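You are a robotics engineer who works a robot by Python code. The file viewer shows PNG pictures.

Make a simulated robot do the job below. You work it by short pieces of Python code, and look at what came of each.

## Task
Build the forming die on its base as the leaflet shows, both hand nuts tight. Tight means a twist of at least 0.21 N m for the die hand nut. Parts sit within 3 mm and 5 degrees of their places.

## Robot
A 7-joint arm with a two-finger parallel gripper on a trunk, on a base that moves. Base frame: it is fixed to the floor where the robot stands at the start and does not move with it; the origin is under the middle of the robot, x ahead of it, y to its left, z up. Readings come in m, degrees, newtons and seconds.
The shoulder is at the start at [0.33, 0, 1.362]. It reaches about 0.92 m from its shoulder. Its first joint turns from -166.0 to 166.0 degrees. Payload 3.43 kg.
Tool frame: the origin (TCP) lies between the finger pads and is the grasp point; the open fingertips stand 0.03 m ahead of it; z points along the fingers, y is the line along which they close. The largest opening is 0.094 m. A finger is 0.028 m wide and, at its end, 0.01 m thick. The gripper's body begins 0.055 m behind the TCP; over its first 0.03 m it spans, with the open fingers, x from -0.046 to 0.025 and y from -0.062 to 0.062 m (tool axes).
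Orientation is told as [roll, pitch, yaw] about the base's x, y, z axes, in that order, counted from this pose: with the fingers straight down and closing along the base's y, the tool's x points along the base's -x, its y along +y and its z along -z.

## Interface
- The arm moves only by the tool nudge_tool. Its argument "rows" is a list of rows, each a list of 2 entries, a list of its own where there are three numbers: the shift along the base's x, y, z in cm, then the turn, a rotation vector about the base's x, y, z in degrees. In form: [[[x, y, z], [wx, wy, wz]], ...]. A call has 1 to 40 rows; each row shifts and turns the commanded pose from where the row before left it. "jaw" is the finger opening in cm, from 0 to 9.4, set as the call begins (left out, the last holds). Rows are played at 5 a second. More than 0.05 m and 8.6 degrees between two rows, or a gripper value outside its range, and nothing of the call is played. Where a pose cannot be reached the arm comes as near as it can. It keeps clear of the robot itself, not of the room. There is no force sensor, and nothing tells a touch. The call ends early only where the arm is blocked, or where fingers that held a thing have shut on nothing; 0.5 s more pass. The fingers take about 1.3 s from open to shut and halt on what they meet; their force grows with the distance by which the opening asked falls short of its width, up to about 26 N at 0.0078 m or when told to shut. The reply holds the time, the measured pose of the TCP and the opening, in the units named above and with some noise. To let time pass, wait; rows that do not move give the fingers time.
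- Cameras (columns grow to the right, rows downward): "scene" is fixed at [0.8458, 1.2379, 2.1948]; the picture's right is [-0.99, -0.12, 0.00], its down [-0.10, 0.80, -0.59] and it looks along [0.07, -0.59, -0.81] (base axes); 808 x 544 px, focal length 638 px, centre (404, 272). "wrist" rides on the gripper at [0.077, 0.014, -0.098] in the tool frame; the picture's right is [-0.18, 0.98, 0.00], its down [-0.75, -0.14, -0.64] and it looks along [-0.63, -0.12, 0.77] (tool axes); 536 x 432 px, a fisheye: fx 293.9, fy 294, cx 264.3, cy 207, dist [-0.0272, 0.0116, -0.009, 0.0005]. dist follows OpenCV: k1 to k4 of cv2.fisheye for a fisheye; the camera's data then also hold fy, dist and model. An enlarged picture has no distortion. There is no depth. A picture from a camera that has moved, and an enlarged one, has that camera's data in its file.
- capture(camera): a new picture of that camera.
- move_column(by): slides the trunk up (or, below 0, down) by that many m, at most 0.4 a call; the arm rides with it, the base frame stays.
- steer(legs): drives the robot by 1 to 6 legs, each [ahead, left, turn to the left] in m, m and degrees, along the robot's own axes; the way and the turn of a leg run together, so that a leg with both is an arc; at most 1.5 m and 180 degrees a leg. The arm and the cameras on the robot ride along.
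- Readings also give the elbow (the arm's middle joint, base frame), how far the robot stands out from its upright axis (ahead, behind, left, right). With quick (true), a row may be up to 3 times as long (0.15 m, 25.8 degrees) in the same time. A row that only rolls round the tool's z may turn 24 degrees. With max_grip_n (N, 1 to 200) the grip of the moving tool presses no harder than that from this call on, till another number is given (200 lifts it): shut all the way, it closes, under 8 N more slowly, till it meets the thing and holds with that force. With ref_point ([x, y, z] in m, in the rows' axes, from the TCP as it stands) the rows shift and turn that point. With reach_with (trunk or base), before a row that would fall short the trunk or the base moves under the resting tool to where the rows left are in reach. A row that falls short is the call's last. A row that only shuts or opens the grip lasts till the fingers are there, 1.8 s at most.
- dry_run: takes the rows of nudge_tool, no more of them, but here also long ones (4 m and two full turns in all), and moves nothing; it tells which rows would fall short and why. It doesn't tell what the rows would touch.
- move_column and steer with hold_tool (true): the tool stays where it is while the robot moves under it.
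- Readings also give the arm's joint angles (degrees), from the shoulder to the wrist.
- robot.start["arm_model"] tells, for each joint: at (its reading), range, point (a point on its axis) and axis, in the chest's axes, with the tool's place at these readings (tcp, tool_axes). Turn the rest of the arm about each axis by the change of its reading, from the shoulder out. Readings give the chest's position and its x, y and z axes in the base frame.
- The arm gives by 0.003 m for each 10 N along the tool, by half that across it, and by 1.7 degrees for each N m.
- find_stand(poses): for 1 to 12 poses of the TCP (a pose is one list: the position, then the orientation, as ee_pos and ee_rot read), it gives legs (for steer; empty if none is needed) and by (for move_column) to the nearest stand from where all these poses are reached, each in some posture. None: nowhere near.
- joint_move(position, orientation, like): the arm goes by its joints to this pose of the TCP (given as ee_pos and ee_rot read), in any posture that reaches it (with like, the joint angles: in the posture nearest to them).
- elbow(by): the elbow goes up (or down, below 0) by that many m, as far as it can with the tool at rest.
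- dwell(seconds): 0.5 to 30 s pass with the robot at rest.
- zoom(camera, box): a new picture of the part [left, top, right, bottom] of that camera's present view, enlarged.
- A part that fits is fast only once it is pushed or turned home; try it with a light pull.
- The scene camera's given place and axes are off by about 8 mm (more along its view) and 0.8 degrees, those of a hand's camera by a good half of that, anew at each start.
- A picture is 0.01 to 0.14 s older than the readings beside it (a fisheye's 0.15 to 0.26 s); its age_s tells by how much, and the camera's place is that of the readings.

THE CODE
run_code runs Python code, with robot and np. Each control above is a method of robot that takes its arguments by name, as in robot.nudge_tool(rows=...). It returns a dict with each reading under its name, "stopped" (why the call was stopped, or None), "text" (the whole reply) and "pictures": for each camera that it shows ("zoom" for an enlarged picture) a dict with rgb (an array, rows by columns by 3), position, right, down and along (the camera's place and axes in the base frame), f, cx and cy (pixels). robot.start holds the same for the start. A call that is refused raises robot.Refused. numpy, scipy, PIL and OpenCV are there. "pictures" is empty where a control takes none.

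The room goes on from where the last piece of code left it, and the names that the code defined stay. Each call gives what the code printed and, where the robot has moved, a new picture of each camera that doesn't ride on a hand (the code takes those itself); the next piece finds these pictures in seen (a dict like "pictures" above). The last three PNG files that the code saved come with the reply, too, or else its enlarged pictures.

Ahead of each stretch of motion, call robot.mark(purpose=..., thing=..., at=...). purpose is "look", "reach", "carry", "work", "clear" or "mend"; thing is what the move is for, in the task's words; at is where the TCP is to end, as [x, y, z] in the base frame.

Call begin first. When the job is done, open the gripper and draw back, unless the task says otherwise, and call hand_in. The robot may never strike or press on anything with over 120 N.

Request:
begin()

```text
The code runs in /workdir/runs/start0.
t: 0.0
ee_pos: [0.706, 0.3706, 1.1446]
ee_rot: [0.0, 0.0, 0.0]
grip_width: 0.094
joint angles: [-88.6, 84.3, 84.8, 84.0, -83.8, -94.6, 5.1]
elbow: [0.3749, 0.371, 1.3267]
trunk travel left (down, up): [-0.557, 0.053]
robot x, y, heading: [-0.0009, -0.0028, 0.1]
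stands out: [0.752, 0.45, 0.475, 0.332]
chest position: [0.3292, 0.0008, 1.3616]
chest axes: [[1.0, 0.0, -0.0002], [0.0, 1.0, -0.0002], [0.0002, 0.0002, 1.0]]
at 0 s; pictures: scene
```

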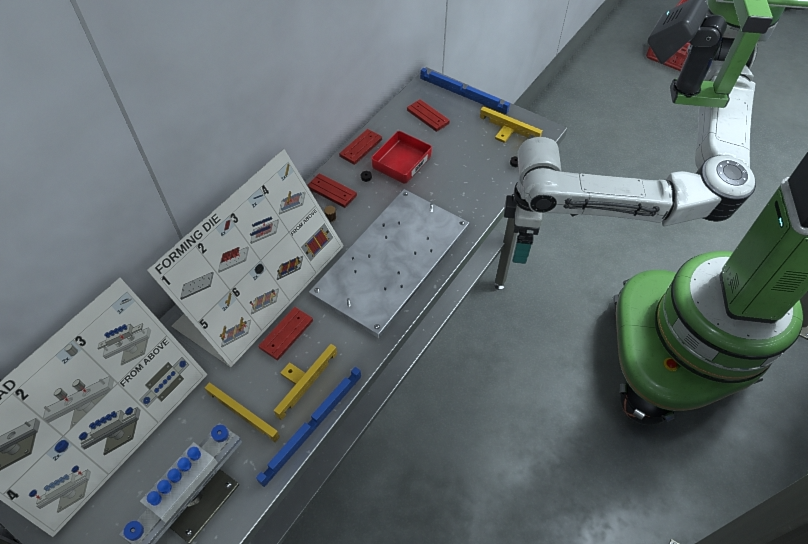

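```python
print(robot.start.keys())
print(robot.start['text'])
print(robot.start['arm_model'])
from PIL import Image
import cv2
def save(p,name):
    Image.fromarray(p['rgb'] if isinstance(p,dict) else p).save(name)
z=robot.zoom(camera='scene',box=[140,140,350,370])
print(z.keys(), z['text'])
p=z['pictures']['zoom']; print({k:v for k,v in p.items() if k!='rgb'}, p['rgb'].shape)
save(p,'leaf.png')
```

```text
dict_keys(['stopped', 'text', 't', 'ee_pos', 'ee_rot', 'grip_width', 'joint angles', 'elbow', 'trunk travel left (down, up)', 'robot x, y, heading', 'stands out', 'chest position', 'chest axes', 'pictures', 'arm_model'])
t: 0.0
ee_pos: [0.706, 0.3706, 1.1446]
ee_rot: [0.0, 0.0, 0.0]
grip_width: 0.094
joint angles: [-88.6, 84.3, 84.8, 84.0, -83.8, -94.6, 5.1]
elbow: [0.3749, 0.371, 1.3267]
trunk travel left (down, up): [-0.557, 0.053]
robot x, y, heading: [-0.0009, -0.0028, 0.1]
stands out: [0.752, 0.45, 0.475, 0.332]
chest position: [0.3292, 0.0008, 1.3616]
chest axes: [[1.0, 0.0, -0.0002], [0.0, 1.0, -0.0002], [0.0002, 0.0002, 1.0]]
{'at': [-88.63, 84.3, 84.79, 83.99, -83.77, -94.57, 5.11], 'range': [[-164.0, 164.0], [-66.0, 124.0], [-147.0, 147.0], [2.0, 147.0], [-164.0, 164.0], [-115.0, 115.0], [-172.0, 172.0]], 'point': [[-0.0002, -0.0002, 0.1003], [-0.0002, -0.0002, 0.0003], [0.0024, 0.1105, -0.0108], [0.046, 0.3683, -0.0331], [0.1475, 0.4149, -0.0288], [0.3754, 0.3705, -0.011], [0.3754, 0.3705, -0.081]], 'axis': [[0.0002, 0.0002, -1.0], [0.9997, -0.0239, 0.0002], [0.0238, 0.9948, -0.0991], [0.0886, -0.1009, -0.9909], [0.9928, 0.0893, 0.0797], [0.0896, -0.996, -0.0001], [-0.0001, 0.0001, -1.0]], 'slides': [False, False, False, False, False, False, False], 'tcp': [0.3754, 0.3705, -0.216], 'tool_axes': [[-1.0, -0.0006, 0.0001], [-0.0006, 1.0, 0.0001], [-0.0001, 0.0001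, -1.0]]}
dict_keys(['stopped', 'text', '2.37 times; it has an f, cx and cy of its own', 'pictures']) 2.37 times; it has an f, cx and cy of its own
{'position': array([0.8458, 1.2379, 2.1948]), 'right': array([-0.9924, -0.123 ,  0.    ]), 'down': array([-0.0993,  0.8014, -0.5898]), 'along': array([ 0.0725, -0.5853, -0.8075]), 'f': 1509.6, 'cx': 780.1, 'cy': 312.2, 'age_s': 0.053} (544, 808, 3)
at 0 s; pictures: leaf.png
```

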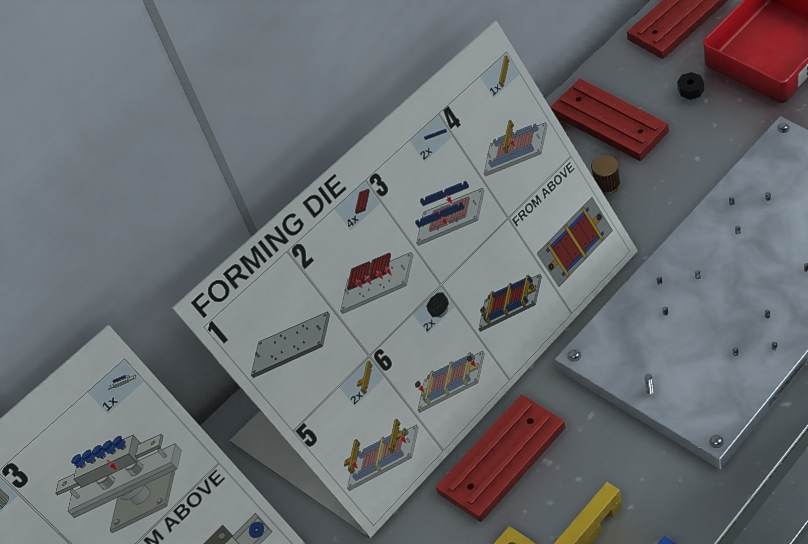

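```python
def zoom(cam,box,name=None):
    p=robot.zoom(camera=cam,box=[int(round(b)) for b in box])['pictures']['zoom']
    if name: save(p,name)
    return p
def zc(cam,c,w,name=None,asp=544/808):
    return zoom(cam,[c[0]-w/2,c[1]-w*asp/2,c[0]+w/2,c[1]+w*asp/2],name)
zc('scene',(228,248),90,'a.png');zc('scene',(265,220),90,'b.png');zc('scene',(290,188),90,'c.png')
```

```text
at 0 s; pictures: a.png, b.png, c.png
```

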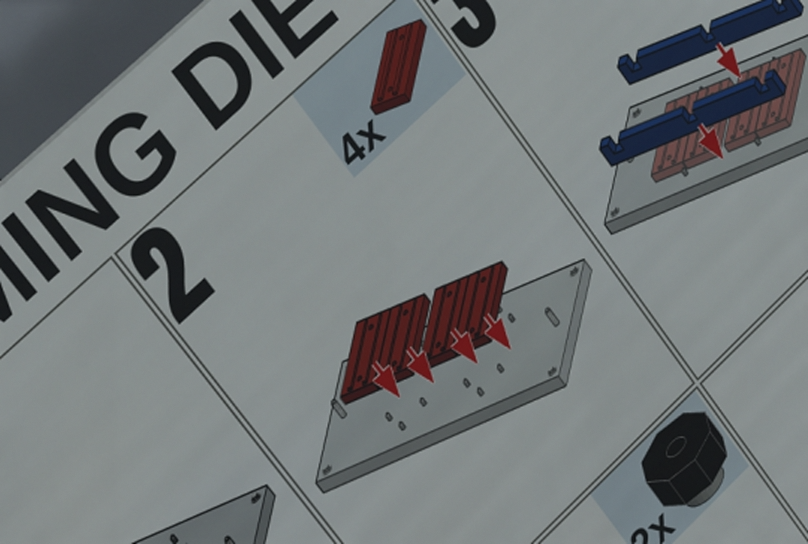

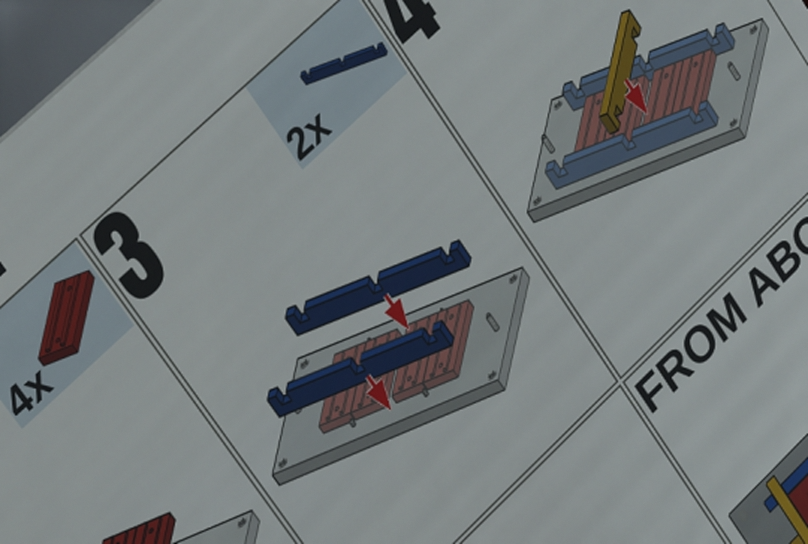

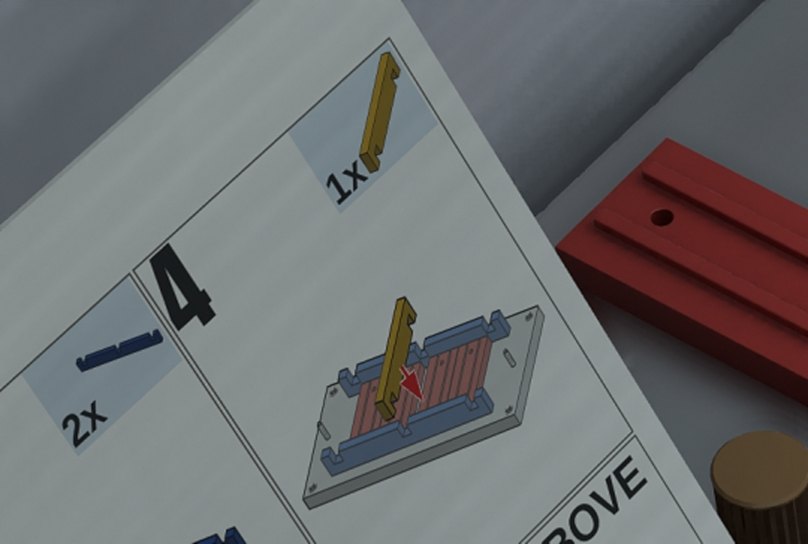

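```python
zc('scene',(235,322),90,'a.png');zc('scene',(275,283),90,'b.png');zc('scene',(312,243),90,'c.png')
```

```text
at 0 s; pictures: a.png, b.png, c.png
```

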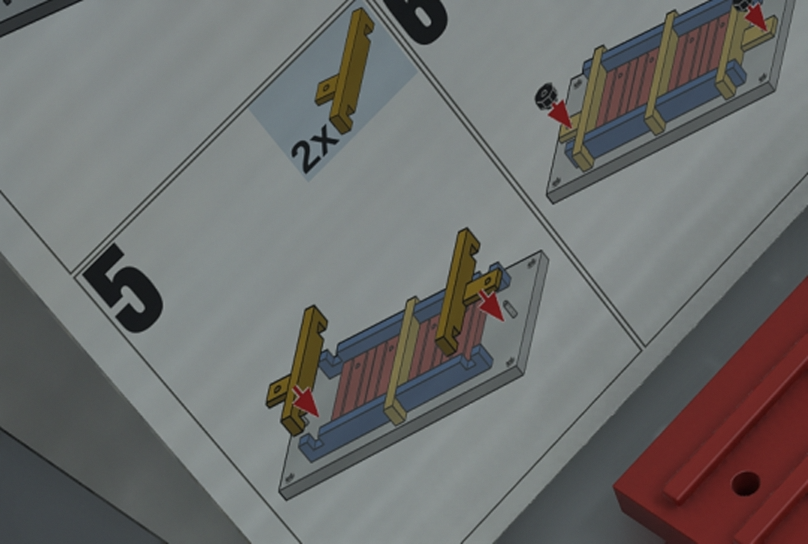

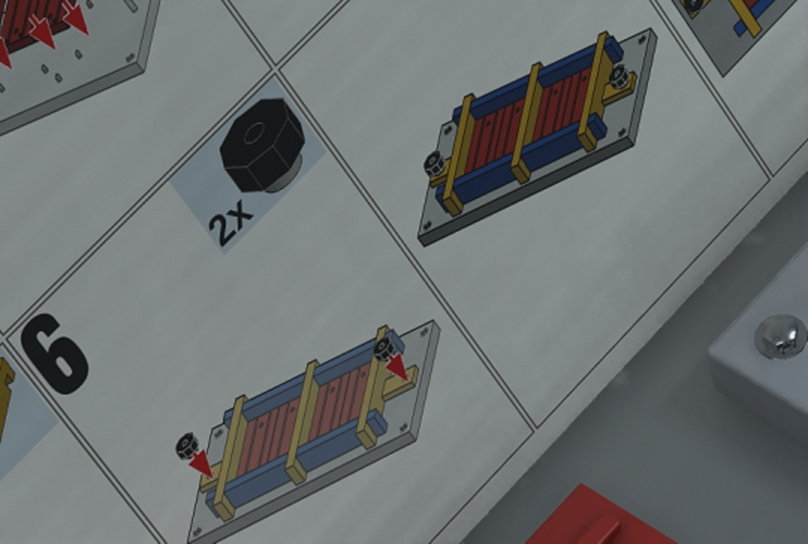

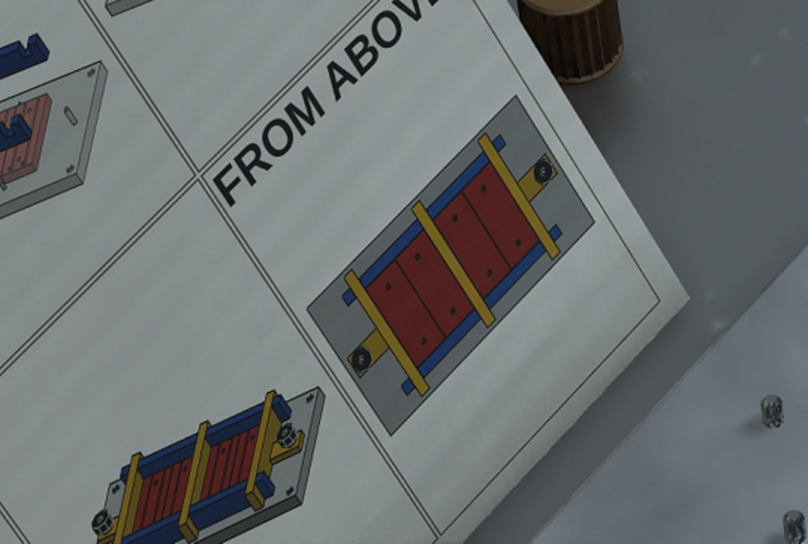

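```python
zc('scene',(390,262),230,'a.png');zc('scene',(440,140),260,'b.png');zc('scene',(285,400),240,'c.png')
```

```text
at 0 s; pictures: a.png, b.png, c.png
```

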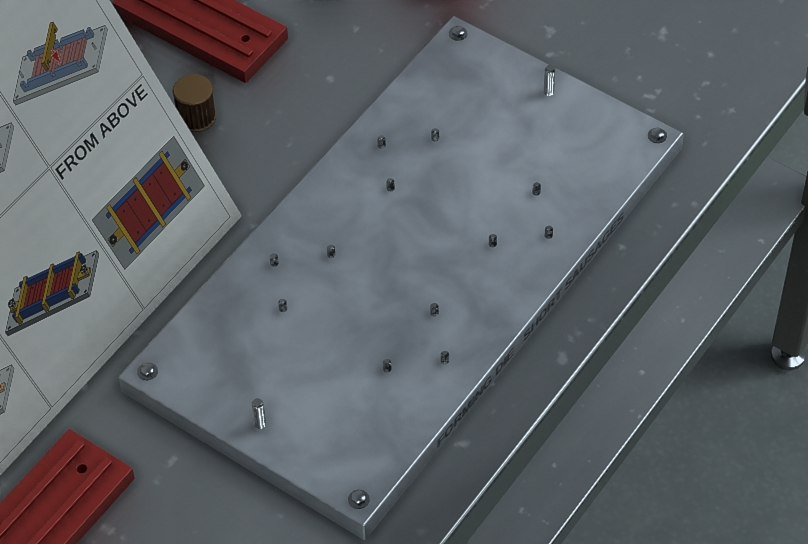

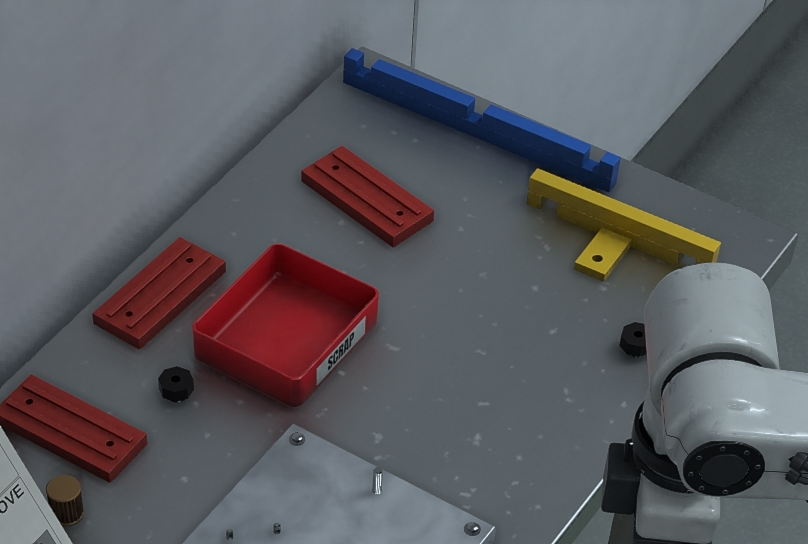

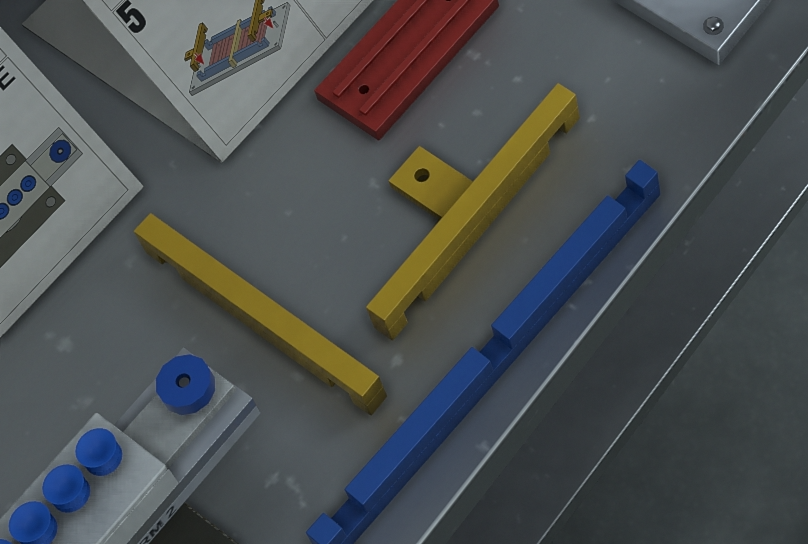

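```python
w0=robot.capture(camera='wrist')['pictures']['wrist']
print({k:v for k,v in w0.items() if k!='rgb'})
save(w0,'a.png')
s0=robot.capture(camera='scene')['pictures']['scene']
print({k:v for k,v in s0.items() if k!='rgb'})
```

```text
{'position': array([0.629 , 0.3847, 1.242 ]), 'right': array([0.1845, 0.9828, 0.    ]), 'down': array([ 0.7541, -0.1416,  0.6413]), 'along': array([ 0.6303, -0.1183, -0.7673]), 'f': 293.9, 'cx': 264.3, 'cy': 207.0, 'fy': 294.0, 'dist': array([-0.0272,  0.0116, -0.009 ,  0.0005]), 'model': 'fisheye', 'age_s': 0.214}
{'position': array([0.8458, 1.2379, 2.1948]), 'right': array([-0.9924, -0.123 ,  0.    ]), 'down': array([-0.0993,  0.8014, -0.5898]), 'along': array([ 0.0725, -0.5853, -0.8075]), 'f': 638.3, 'cx': 404.0, 'cy': 272.0, 'age_s': 0.053}
at 0 s; pictures: a.png
```

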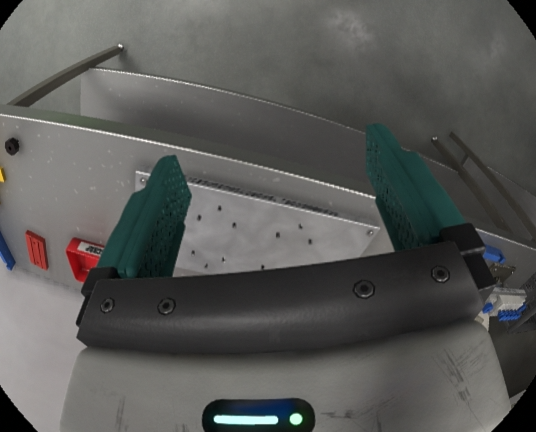

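```python
from scipy.spatial.transform import Rotation as Rot
from scipy.optimize import least_squares
np.set_printoptions(precision=4,suppress=True,linewidth=150)
def Rc(p): 
    M=np.stack([p['right'],p['down'],p['along']],1).astype(float)
    U,_,Vt=np.linalg.svd(M); return U@Vt
def ray(p,uv):
    uv=np.asarray(uv,float)
    if p.get('model')=='fisheye':
        K=np.array([[p['f'],0,p['cx']],[0,p['fy'],p['cy']],[0,0,1.]])
        q=cv2.fisheye.undistortPoints(uv.reshape(1,1,2),K,np.array(p['dist'],float))[0,0]
    else: q=np.array([(uv[0]-p['cx'])/p['f'],(uv[1]-p['cy'])/p.get('fy',p['f'])])
    d=Rc(p)@np.array([q[0],q[1],1.]); return np.array(p['position'],float),d/np.linalg.norm(d)
def proj(p,X):
    X=np.atleast_2d(np.asarray(X,float)); c=(X-p['position'])@Rc(p)
    if p.get('model')=='fisheye':
        r=np.hypot(c[:,0],c[:,1]); th=np.arctan2(r,c[:,2]); k=p['dist']
        td=th*(1+k[0]*th**2+k[1]*th**4+k[2]*th**6+k[3]*th**8); s=td/np.maximum(r,1e-12)
        return np.stack([p['f']*c[:,0]*s+p['cx'],p['fy']*c[:,1]*s+p['cy']],1)
    return np.stack([p['f']*c[:,0]/c[:,2]+p['cx'],p.get('fy',p['f'])*c[:,1]/c[:,2]+p['cy']],1)
def onz(p,uv,z):
    o,d=ray(p,uv); return o+d*(z-o[2])/d[2]
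def tri(*obs):
    A=np.zeros((3,3));b=np.zeros(3);rs=[ray(p,uv) for p,uv in obs]
    for o,d in rs:
        P=np.eye(3)-np.outer(d,d);A+=P;b+=P@o
    X=np.linalg.solve(A,b)
    return X,[float(np.linalg.norm(np.cross(X-o,d))) for o,d in rs]
wa=zoom('wrist',[120,150,260,280],'a.png'); wb=zoom('wrist',[250,170,390,280],'b.png'); wc=zoom('wrist',[0,120,150,290],'c.png')
for p in (wa,wb,wc): print({k:v for k,v in p.items() if k!='rgb'},p['rgb'].shape)
```

```text
{'position': array([0.629 , 0.3847, 1.242 ]), 'right': array([0.1845, 0.9828, 0.    ]), 'down': array([ 0.7541, -0.1416,  0.6413]), 'along': array([ 0.6303, -0.1183, -0.7673]), 'f': 995.6, 'cx': 550.1, 'cy': 236.1, 'age_s': 0.214} (536, 536, 3)
{'position': array([0.629 , 0.3847, 1.242 ]), 'right': array([0.1845, 0.9828, 0.    ]), 'down': array([ 0.7541, -0.1416,  0.6413]), 'along': array([ 0.6303, -0.1183, -0.7673]), 'f': 1031.0, 'cx': 51.4, 'cy': 197.2, 'age_s': 0.214} (536, 536, 3)
{'position': array([0.629 , 0.3847, 1.242 ]), 'right': array([0.1845, 0.9828, 0.    ]), 'down': array([ 0.7541, -0.1416,  0.6413]), 'along': array([ 0.6303, -0.1183, -0.7673]), 'f': 552.8, 'cx': 763.4, 'cy': 274.1, 'age_s': 0.214} (536, 536, 3)
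at 0 s; pictures: a.png, b.png, c.png
```

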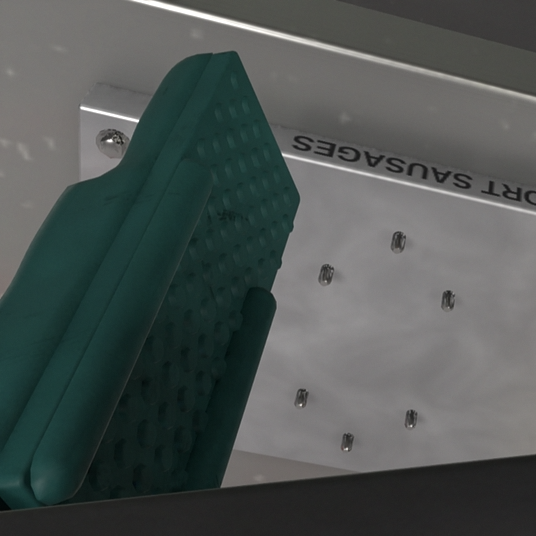

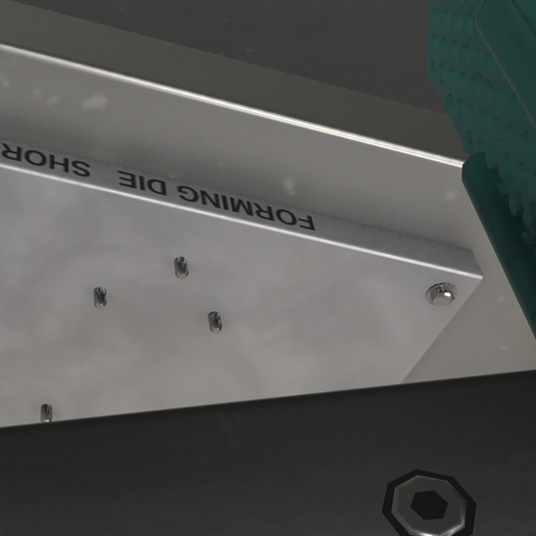

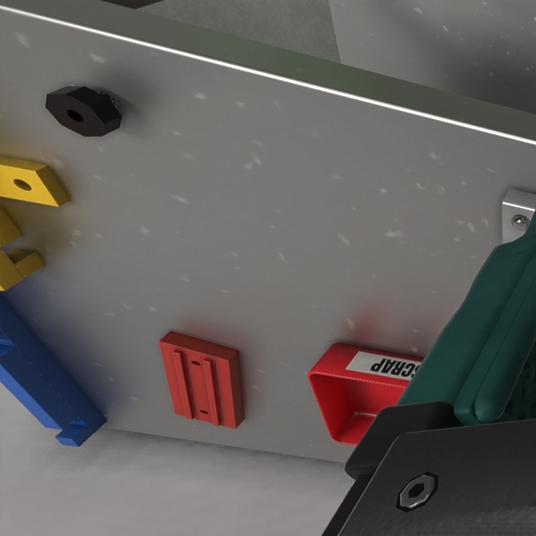

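```python
sb=zc('scene',(390,262),230); sr=zc('scene',(440,140),260); sl=zc('scene',(285,400),240)
pairs=[((sb,(657,134)),(wa,(112,143))),((sb,(358,498)),(wb,(441,294))),
((sb,(536,188)),(wa,(326,274))),((sb,(548,232)),(wa,(398,242))),((sb,(492,240)),(wa,(448,300))),
((sb,(435,134)),(wa,(301,398))),((sb,(381,142)),(wa,(347,442))),((sb,(390,185)),(wa,(411,419))),
((sb,(434,309)),(wb,(100,297))),((sb,(445,357)),(wb,(181,267))),((sb,(387,365)),(wb,(215,321))),((sb,(331,251)),(wb,(46,412))),
((sr,(399,213)),(wc,(196,363))),((sr,(335,167)),(wc,(204,411))),((sr,(597,258)),(wc,(22,184))),((sr,(638,333)),(wc,(75,116))),
]
for a,b in pairs: print(*tri(a,b))
```

```text
[0.8249 0.1576 0.9208] [0.016085584175909558, 0.01608558417590954]
[0.9952 0.4881 0.919 ] [0.012652075787012957, 0.01265207578701292]
[0.9076 0.2205 0.9226] [0.01575829035759075, 0.015758290357590937]
[0.8941 0.2592 0.9242] [0.01467885314062175, 0.014678853140621815]
[0.9331 0.2708 0.9226] [0.015158673500845925, 0.015158673500845963]
[0.9889 0.177  0.9184] [0.01678301583247438, 0.016783015832474255]
[1.0277 0.1887 0.9176] [0.016593688042120896, 0.01659368804212073]
[1.0143 0.2286 0.919 ] [0.016021233025299206, 0.01602123302529925]
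[0.9658 0.335  0.9228] [0.014359022028572145, 0.014359022028572017]
[0.9526 0.3736 0.9237] [0.01349608961627068, 0.013496089616270803]
[0.9914 0.3849 0.9224] [0.01398401102956734, 0.013984011029567428]
[1.0466 0.2932 0.9194] [0.01571364307887723, 0.015713643078877123]
[ 0.9368 -0.2728  0.8815] [0.018886314042016093, 0.018886314042015927]
[ 1.0076 -0.3325  0.8816] [0.01993827406968489, 0.019938274069685093]
[ 0.7392 -0.2751  0.8494] [0.0156992920070951, 0.015699292007095234]
[ 0.6967 -0.1607  0.8602] [0.01583174841633508, 0.015831748416334952]
at 0 s; pictures: 017_zoom.png, 018_zoom.png, 019_zoom.png
```

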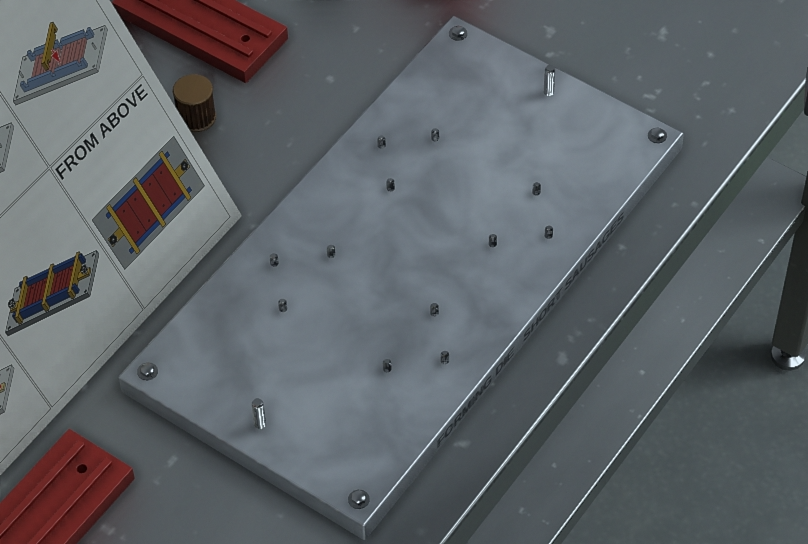

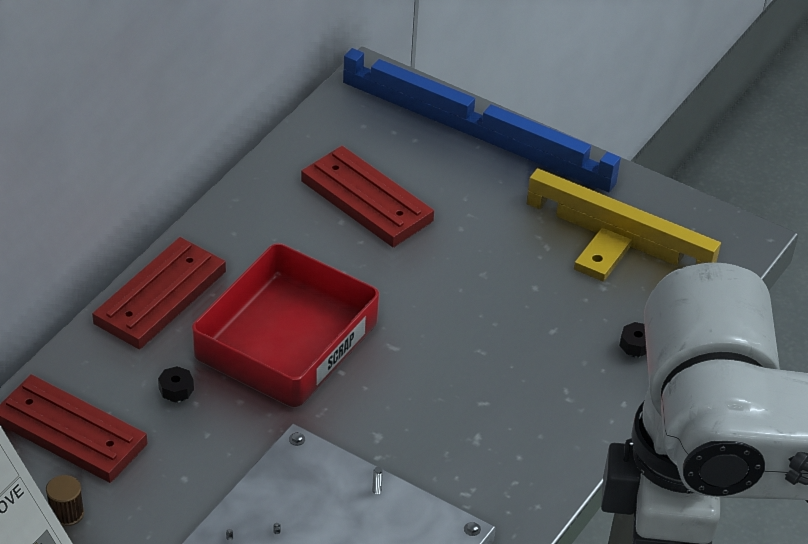

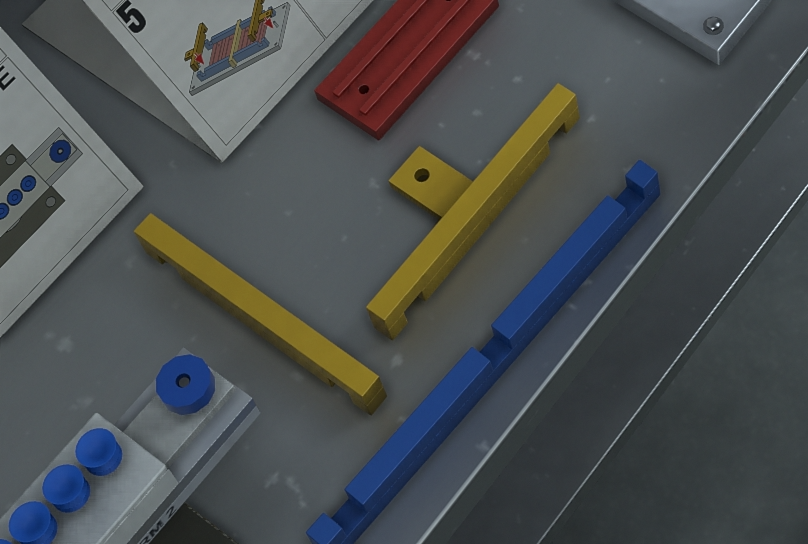

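```python
s_r1=zc('scene',(286,333),100,'a.png'); s_y1=zc('scene',(305,380),125,'b.png'); s_n1=zc('scene',(358,168),110,'c.png')
print(s_r1['f'],s_y1['f'])
```

```text
5106.1 4093.0
at 0 s; pictures: a.png, b.png, c.png
```

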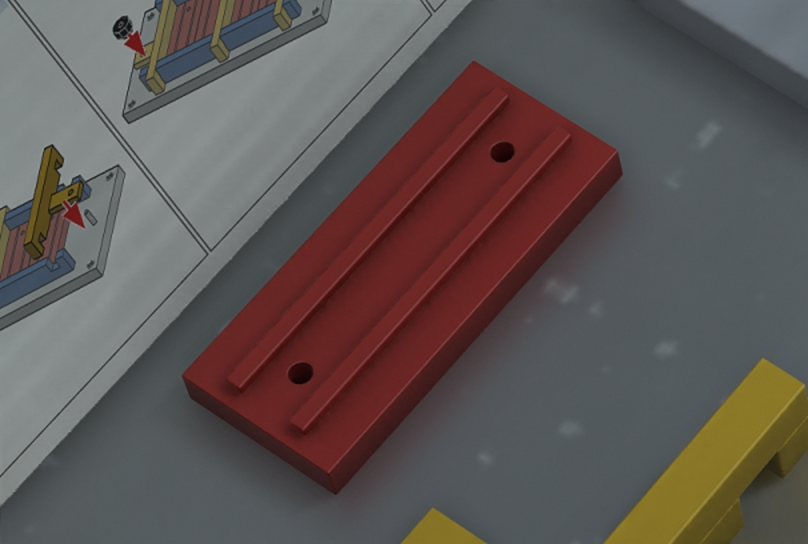

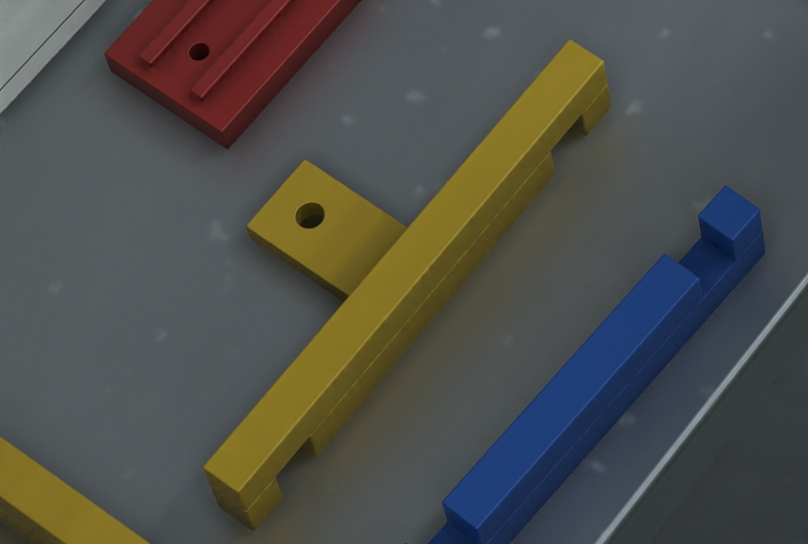

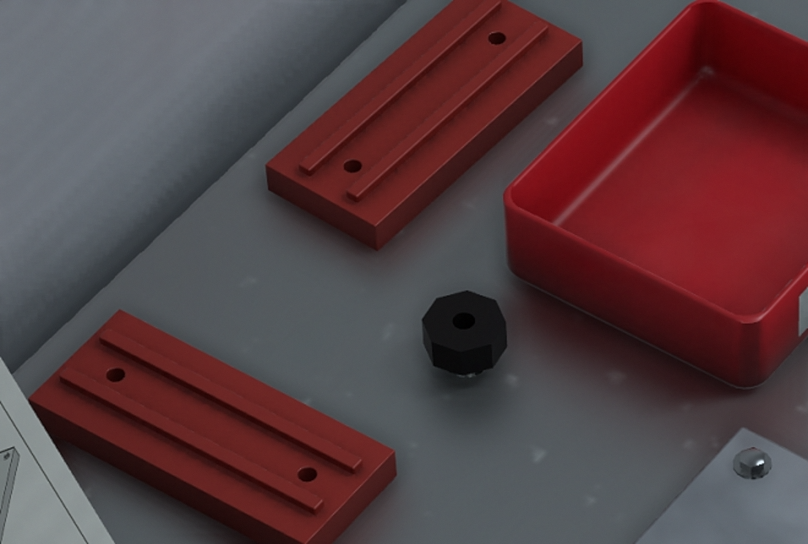

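```python
s_b2=zc('scene',(460,98),125,'a.png'); s_y2=zc('scene',(510,138),110,'b.png'); s_p=zc('scene',(365,292),125,'c.png')
```

```text
at 0 s; pictures: a.png, b.png, c.png
```

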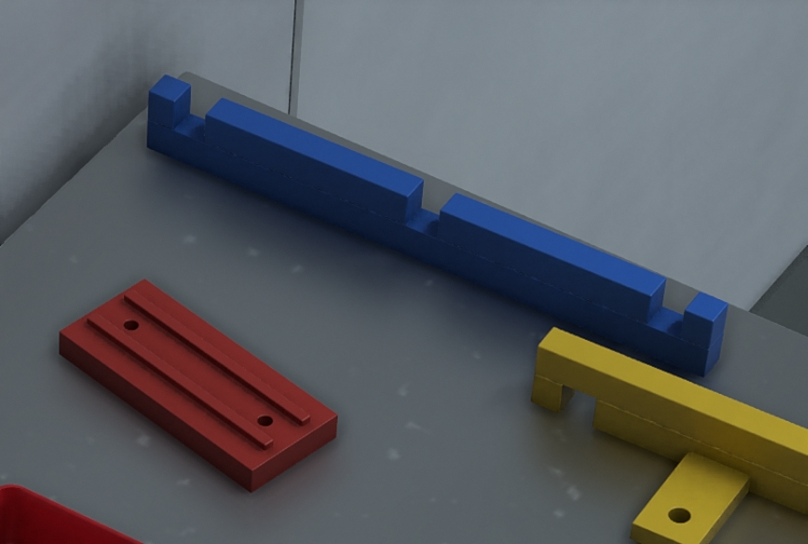

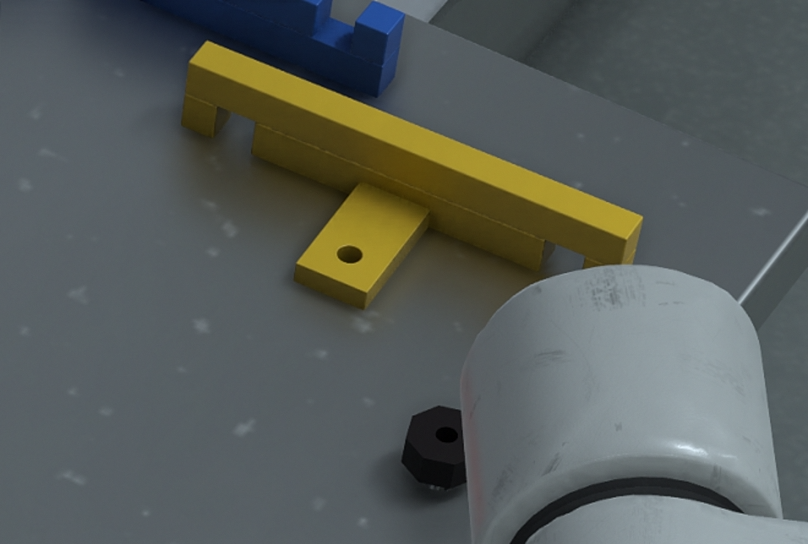

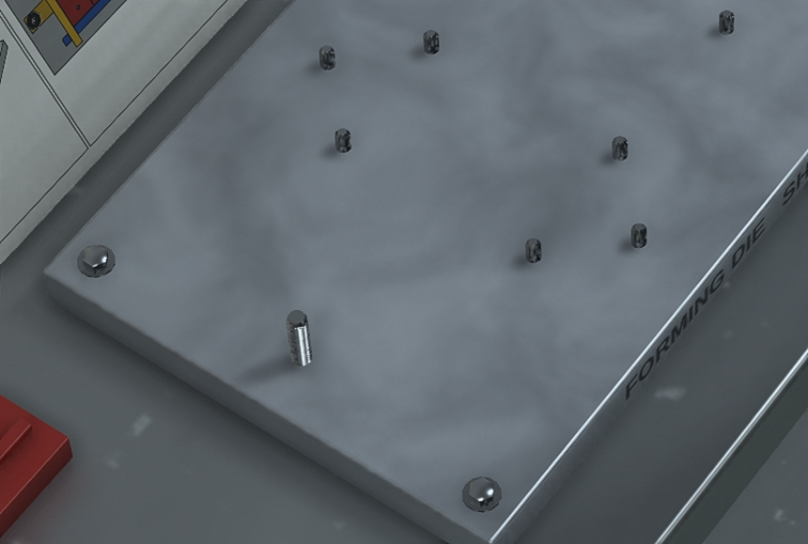

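```python
s_g=zc('scene',(522,235),125,'a.png'); w_f1=zoom('wrist',[100,140,210,250],'b.png'); w_f2=zoom('wrist',[350,110,460,220],'c.png')
r0=robot.start; tcp=np.array(r0['ee_pos'])
pts=[tcp+[sx*0.014,sy*yy,-0.03] for sx in(-1,1) for sy in(-1,1) for yy in (0.047,0.057)]
print(proj(s_g,pts)); print(proj(w_f1,pts)); print(proj(w_f2,pts))
```

```text
[[424.4526 273.7512]
 [424.8024 251.1191]
 [421.0155 496.1482]
 [420.6332 520.8859]
 [341.1741 265.8765]
 [341.8705 243.31  ]
 [334.3311 487.6148]
 [333.57   512.2777]]
[[ 363.6228  118.0909]
 [ 288.0535  131.1077]
 [1139.4128  -15.5385]
 [1229.6143  -31.0757]
 [ 443.3418  292.5308]
 [ 375.3516  302.8806]
 [1134.4537  187.3263]
 [1214.0059  175.2165]]
[[-632.0696  272.7481]
 [-696.3362  283.818 ]
 [  27.687   159.1054]
 [ 104.3974  145.8921]
 [-564.2741  421.0974]
 [-622.0951  429.8993]
 [  23.4697  331.6281]
 [  91.1235  321.3296]]
at 0 s; pictures: a.png, b.png, c.png
```

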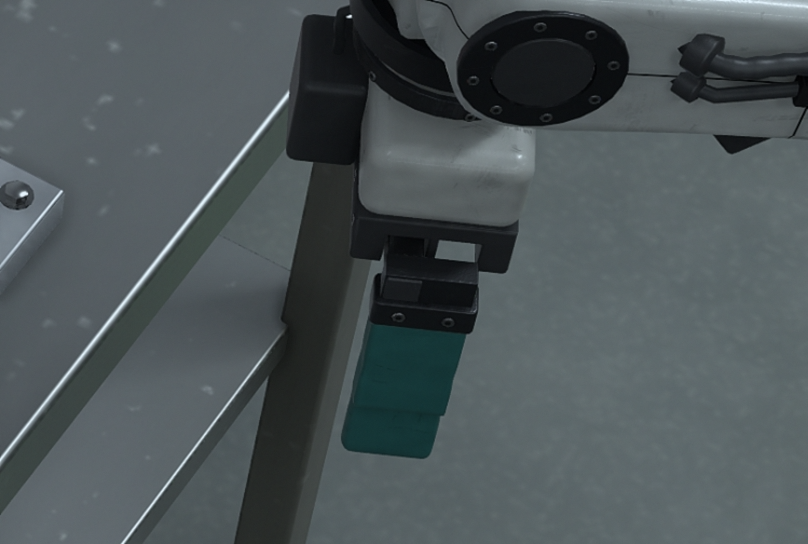

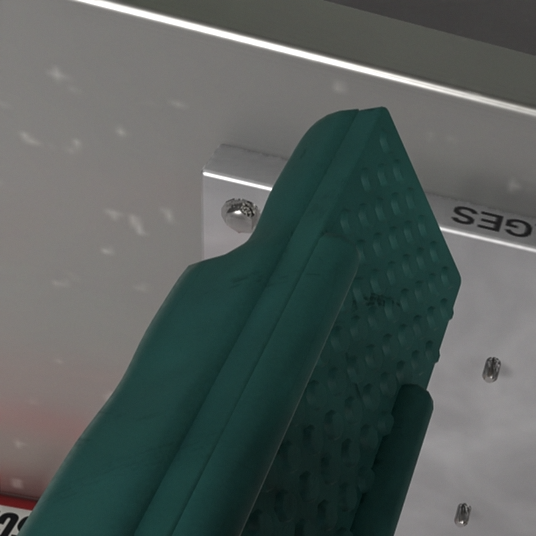

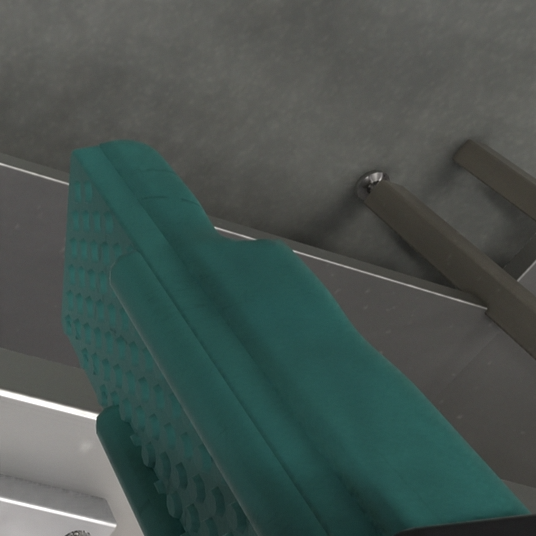

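```python
for i in range(4):
    c=robot.capture(camera='wrist'); p=c['pictures']['wrist']; print(p['position'],p['right'],p['along'],c['text'][:100])
def corr(p,d):
    "apply camera-frame correction d=(rotvec3,trans3)"
    q=dict(p); R=Rc(p); R2=R@Rot.from_rotvec(d[:3]).as_matrix()
    q['position']=np.array(p['position'])+R@d[3:6]; q['right'],q['down'],q['along']=R2[:,0],R2[:,1],R2[:,2]; return q
fing=[(w_f1,(386,107),tcp+[-.014,-.047,-.03]),(w_f1,(461,278),tcp+[.014,-.047,-.03]),(w_f2,(72,150),tcp+[-.014,.047,-.03]),(w_f2,(62,322),tcp+[.014,.047,-.03])]
def res(x):
    ds,dw=x[:6],x[6:12]; X=x[12:].reshape(-1,3); r=[]
    r+=list(ds[:3]/np.radians(.6))+list(ds[3:]/[.006,.006,.012])+list(dw[:3]/np.radians(.35))+list(dw[3:]/.004)
    for (a,b),P in zip(pairs,X):
        r+=list((proj(corr(a[0],ds),P)[0]-a[1])/1.0)+list((proj(corr(b[0],dw),P)[0]-b[1])/1.0)
    for p,uv,P in fing: r+=list((proj(corr(p,dw),P)[0]-uv)/5)
    r+=list((proj(corr(s_g,ds),tcp+[0,.053,-.03])[0]-(385,455))/np.array([2,6]))
    z=X[2:12,2]; r+=list((z-z.mean())/.0005)
    r+=[(X[0,2]-X[1,2])/.0005,(X[12,2]-X[13,2])/.0005,(X[12,2]-X[14,2]-.003)/.003,(z.mean()-X[12,2]-.006)/.004]
    return np.array(r)
x0=np.r_[np.zeros(12),np.array([tri(a,b)[0] for a,b in pairs]).ravel()]
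s=least_squares(res,x0,x_scale=.01); print(s.cost,np.degrees(s.x[:3]),s.x[3:6],np.degrees(s.x[6:9]),s.x[9:12]); print(s.x[12:].reshape(-1,3)); print(s.fun.round(1))
DS,DW=s.x[:6],s.x[6:12]
```

```text
[0.629  0.3847 1.242 ] [0.1845 0.9828 0.    ] [ 0.6303 -0.1183 -0.7673] taken
[0.629  0.3847 1.242 ] [0.1845 0.9828 0.    ] [ 0.6303 -0.1183 -0.7673] taken
[0.629  0.3847 1.242 ] [0.1845 0.9828 0.    ] [ 0.6303 -0.1183 -0.7673] taken
[0.629  0.3847 1.242 ] [0.1845 0.9828 0.    ] [ 0.6303 -0.1183 -0.7673] taken
9.659377335078792 [-0.9932 -0.1341 -0.3538] [ 0.0024 -0.0018  0.0094] [-0.2568 -0.4717 -0.3468] [-0.0027  0.0002  0.0036]
[[ 0.8297  0.1553  0.9   ]
 [ 1.0018  0.4927  0.9   ]
 [ 0.913   0.2206  0.9035]
 [ 0.9002  0.2587  0.9034]
 [ 0.939   0.2715  0.9034]
 [ 0.9929  0.1797  0.9035]
 [ 1.0314  0.1919  0.9035]
 [ 1.0189  0.231   0.9034]
 [ 0.9722  0.3367  0.9035]
 [ 0.9594  0.3757  0.9035]
 [ 0.9979  0.3877  0.9035]
 [ 1.0516  0.296   0.9033]
 [ 0.9295 -0.2321  0.8943]
 [ 0.9981 -0.2896  0.8942]
 [ 0.7375 -0.1981  0.8908]
 [ 0.698  -0.0905  0.9027]]
[-1.7 -0.2 -0.6  0.4 -0.3  0.8 -0.7 -1.3 -1.  -0.7  0.1  0.9 -0.2  0.2 -0.1 -0.1  0.2  0.2 -0.1  0.2 -0.   0.3 -0.2  0.1 -0.  -0.4  0.2 -0.1  0.2
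  0.2 -0.1  0.2 -0.2  0.2 -0.1 -0.2 -0.1 -0.4  0.2 -0.2 -0.1 -0.4  0.2 -0.2 -0.1  0.1 -0.1 -0.  -0.3 -0.1  0.  -0.2  0.1  0.2 -0.1  0.1  0.3  0.1
  0.   0.4  0.  -0.3  0.2 -0.2  0.3  0.   0.1  0.4  0.2 -0.   0.   0.1 -0.5  0.5 -0.3 -0.   0.3 -0.7  1.1  1.  -0.6 -0.9 -0.5  0.5  0.1 -1.6  0.
 -0.1 -0.1  0.2  0.  -0.   0.1  0.1  0.  -0.3  0.1  0.1  0.2  0.8]
at 0 s; pictures: none, as the robot has not moved
```

```python
X0=s.x[12:].reshape(-1,3); C0=None
ang=np.arctan2(*(X0[1]-X0[0])[[1,0]]); print(np.degrees(ang))
U=np.array([np.cos(ang),np.sin(ang),0]); V=np.array([np.sin(ang),-np.cos(ang),0])
C0=(X0[4]+X0[7]+X0[8]+X0[11])/4; C0[2]=0; print(C0)
def uv_(P): P=np.asarray(P)-C0; return np.array([P@U,P@V,P[...,2]]).T
def W(u,v,z): return C0+u*U+v*V+np.array([0,0,z])
print(uv_(X0)*1000)
S=lambda p:corr(p,DS)
def height(p,top,bot,zb):
    B=onz(p,bot,zb); o,d=ray(p,top); t=((B-o)[:2]@d[:2])/(d[:2]@d[:2]); return (o+t*d)[2]-zb
ZT=.880
def show(n,p,l,z): print(n,(uv_(np.array([onz(S(p),q,z) for q in l]))[:,:2]*1000).round(1).tolist())
print('red h',height(S(s_r1),(331,473),(336,494),ZT),height(S(s_n1),(377,224),(378,249),ZT),height(S(s_b2),(251,468),(252,491),ZT))
print('yel h',height(S(s_y1),(240,491),(254,531),ZT),height(S(s_y2),(189,64),(181,124),ZT),'tab',height(S(s_y2),(366,291),(364,309),ZT))
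print('blue h',height(S(s_y1),(761,208),(765,252),ZT),height(S(s_b2),(150,92),(148,147),ZT))
print('base h',height(S(sb),(364,527),(366,541),ZT),'stud',height(S(s_p),(297,318),(302,359),.898),'pin',height(S(s_p),(533,244),(533,257),.898))
print('tray',height(S(s_n1),(750,320),(745,387),ZT))
show('r1',s_r1,[(473,61),(618,152),(331,473),(183,377),(502,152),(300,373)],.894)
show('r1rib',s_r1,[(496,88),(508,95),(558,127),(570,134),(229,379),(241,387),(291,421),(304,429)],.897)
show('r2',s_n1,[(121,310),(394,451),(29,400),(116,375),(307,474)],.894)
show('r3',s_n1,[(267,165),(377,224),(583,42),(352,166),(497,38)],.894)
show('r4',s_b2,[(143,280),(337,414),(251,468),(59,333),(131,325),(265,421)],.894)
show('y1',s_y1,[(571,40),(604,62),(240,491),(204,467)],.914);show('y1tab',s_y1,[(305,160),(247,227),(310,215)],.891)
show('y2',s_y2,[(207,41),(189,64),(627,241),(643,216)],.914);show('y2tab',s_y2,[(296,263),(366,291),(350,254)],.891)
show('y0',sl,[(150,213),(135,230),(365,396),(380,378)],.914)
show('b1',sl,[(640,160),(657,172),(308,530),(326,543),(476,348),(490,361),(493,325),(510,337)],.914)
show('b2',s_b2,[(165,75),(150,92),(714,318),(728,300),(409,195),(441,210),(206,115),(175,102),(650,294),(685,308)],.914)
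show('n1',s_n1,[(464,321),(422,318),(506,324)],.903); show('n2',s_y2,[(447,435)],.903)
show('studs',sb,[(549,93),(260,426)],.898)
show('base',sb,[(454,17),(684,134),(364,527),(119,378)],.898)
show('tray',sr,[(277,243),(381,293),(300,378),(192,326)],.915)
show('table',s0,[(424,67),(566,128),(242,541),(172,315)],ZT)
show('leaf bot',s0,[(343,246),(231,366),(172,325),(207,375),(53,535)],ZT)
show('brown',sr,[(64,488)],.91)
```

```text
62.974731629938695
[0.9954 0.2838 0.    ]
[[-189.7873  -89.2477  900.0153]
 [ 188.9237  -89.2477  899.9686]
 [ -93.8021  -44.6847  903.4665]
 [ -65.6864  -73.401   903.4206]
 [ -36.6473  -44.6925  903.39  ]
 [ -93.8993   45.0364  903.5251]
 [ -65.5288   73.7874  903.4581]
 [ -36.3582   44.9004  903.4448]
 [  36.5944  -44.699   903.478 ]
 [  65.5151  -73.8367  903.5134]
 [  93.6674  -45.0388  903.4514]
 [  36.4111   44.4911  903.3154]
 [-489.5557  175.7615  894.2947]
 [-509.5571  262.9271  894.2276]
 [-546.5099  -10.8242  890.7735]
 [-468.5821  -94.9005  902.7427]]
red h 0.012426405317740197 0.013439435392674892 0.013795179485574516
yel h 0.033473776121891174 0.031511917454320026 tab 0.009539251078667488
blue h 0.03411660011920514 0.03244608600371135
base h 0.018880602699516413 stud 0.02815062316966721 pin 0.008831935142884162
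tray 0.036174175572124434
r1 [[253.4, 106.9], [253.5, 51.2], [381.8, 51.1], [382.5, 106.3], [272.9, 79.4], [362.5, 79.6]]
r1rib [[258.0, 93.6], [257.9, 89.1], [258.1, 69.8], [257.9, 65.3], [376.4, 93.5], [376.4, 88.9], [376.6, 69.9], [376.4, 65.2]]
r2 [[-122.0, 333.0], [-123.3, 204.8], [-66.5, 332.3], [-94.8, 313.5], [-96.0, 224.3]]
r3 [[-214.5, 334.9], [-213.2, 280.5], [-340.0, 273.8], [-232.8, 307.4], [-322.5, 303.2]]
r4 [[-539.1, 275.6], [-512.2, 150.4], [-459.4, 163.4], [-485.6, 287.2], [-509.4, 262.5], [-489.4, 175.2]]
y1 [[291.0, -35.5], [291.4, -50.5], [485.1, -50.0], [485.5, -34.7]]
y1tab [[373.1, 21.6], [404.5, 21.3], [388.5, 6.2]]
y2 [[-598.9, 88.1], [-582.7, 87.0], [-590.9, -107.2], [-607.2, -105.8]]
y2tab [[-529.5, 3.7], [-531.3, -27.0], [-546.2, -11.4]]
y0 [[515.9, 123.6], [530.0, 123.1], [530.0, -72.5], [516.0, -72.5]]
b1 [[305.7, -115.1], [306.3, -129.5], [611.4, -99.1], [611.1, -113.0], [467.4, -108.9], [469.0, -121.5], [449.6, -108.1], [449.7, -121.9]]
b2 [[-650.5, 337.3], [-635.5, 336.1], [-646.5, 30.5], [-661.2, 31.3], [-641.2, 192.4], [-640.4, 174.3], [-636.3, 304.2], [-636.0, 322.0], [-644.3, 63.2], [-645.0, 45.0]]
n1 [[-184.3, 217.1], [-176.6, 231.0], [-192.0, 203.2]]
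n2 [[-467.8, -96.2]]
studs [[-179.5, -0.5], [180.0, -0.5]]
base [[-202.5, 102.2], [-203.0, -105.1], [203.6, -104.5], [203.9, 103.1]]
tray [[-369.6, 235.4], [-369.1, 119.2], [-238.9, 120.1], [-236.7, 236.8]]
table [[-692.5, 360.6], [-692.9, -146.4], [715.5, -147.3], [432.0, 340.4]]
leaf bot [[35.4, 130.6], [451.7, 130.4], [451.5, 320.0], [498.7, 159.3], [914.9, 162.6]]
brown [[-23.1, 215.8]]
at 0 s; pictures: none, as the robot has not moved
```

```python
s_rb=zc('scene',(690,340),230,'a.png'); s_h=zc('scene',(190,470),200,'b.png')
for z in (0.1,0.2,0.3): print(z,[onz(S(s0),q,z)[:2].round(3).tolist() for q in [(618,300),(620,340),(623,385),(640,275),(650,405)]])
YAW0=np.degrees(ang)-90; print(YAW0)
P=[(0.318,0.079,90),(-0.095,0.269,0),(-0.278,0.305,90),(-0.5,0.219,0),(0.458,-0.115,90),(-0.648,0.184,0),(0.523,0.025,0),(0.388,-0.043,90),(-0.595,-0.009,0),(0,-0.074,90)]
poses=[list(W(u,v,.92))+[0,0,YAW0+y] for u,v,y in P]
print(robot.find_stand(poses=poses)['text'])
print(robot.find_stand(poses=poses[:5]+poses[6:])['text'])
# leaflet top corner: plane u=0.4517
for q,uu in [((149,270),.4517),((283,149),.0354),((121,277),.4987)]:
    o,d=ray(S(s0),q); t=(uu-(o-C0)@U)/(d@U); print(uv_(o+t*d))
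```

```text
0.1 [[0.19, -0.204], [0.193, -0.026], [0.194, 0.158], [0.095, -0.336], [0.106, 0.223]]
0.2 [[0.221, -0.136], [0.224, 0.034], [0.225, 0.21], [0.131, -0.261], [0.141, 0.271]]
0.3 [[0.252, -0.067], [0.256, 0.095], [0.257, 0.261], [0.167, -0.186], [0.177, 0.32]]
-27.025268370061305
legs: [[0.6, 0.3, 0.0], [0.0, 0.0, -15.0]]
by: 0.0
legs: [[0.525, 0.3, 0.0]]
by: 0.0
[0.4517 0.2766 1.14  ]
[0.0354 0.2815 1.1388]
[0.4987 0.2989 1.153 ]
at 0 s; pictures: scene, a.png, b.png
```

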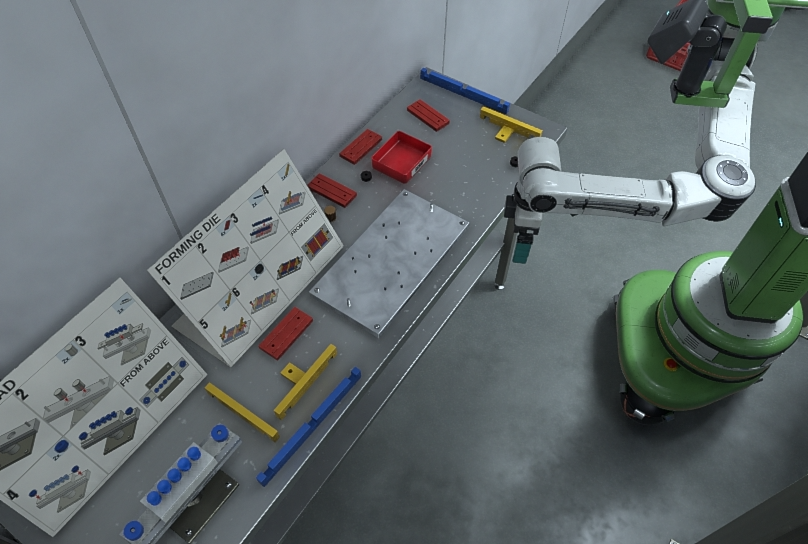

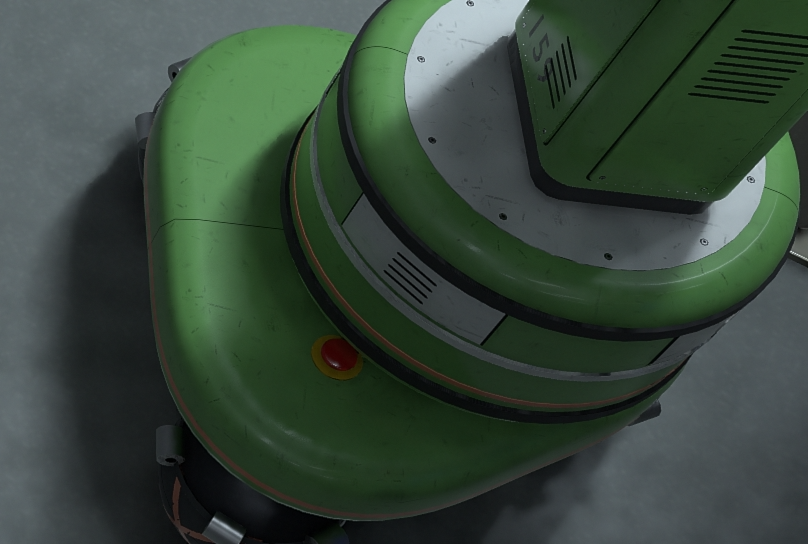

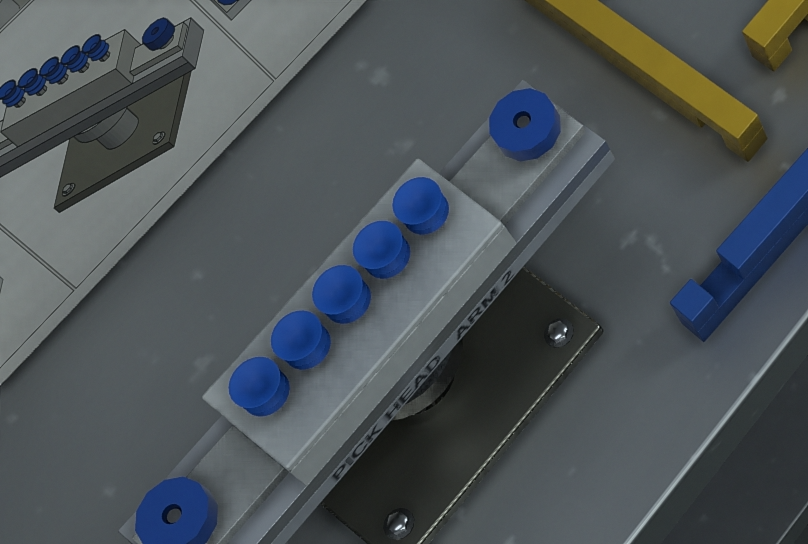

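```python
s_w=zc('scene',(540,70),200,'a.png')
show('wallfloor',s0,[(515,103),(560,52),(605,1)],0.0)
am=robot.start['arm_model']; AP=np.array(am['point']);AA=np.array(am['axis']);AT=np.array(am['at'])
def fk(q):
    R=np.eye(3);t=np.zeros(3);pts=[]
    for i in range(7):
        pts.append(R@AP[i]+t)
        Ri=Rot.from_rotvec(AA[i]/np.linalg.norm(AA[i])*np.radians(q[i]-AT[i])).as_matrix()
        t=t+R@(AP[i]-Ri@AP[i]);R=R@Ri
    return R@np.array(am['tcp'])+t,R@np.array(am['tool_axes']).T,np.array(pts)
for q4 in (2,10,20,30,40,60,120,147):
    q=AT.copy();q[3]=q4;print(q4,np.linalg.norm(fk(q)[2][5]))
print(uv_(tcp),uv_([0,0,0]))
```

```text
wallfloor [[-1701.0, 435.2], [-2216.9, 435.1], [-2815.9, 434.9]]
2 0.7027180005012594
10 0.7006309814723507
20 0.6932432066264046
30 0.6806004309078937
40 0.6628000720541688
60 0.6123149220811316
120 0.35914157833931337
147 0.21015213295765459
[-0.0542 -0.2972  1.1446] [-0.7051 -0.7578  0.    ]
at 0 s; pictures: a.png
```

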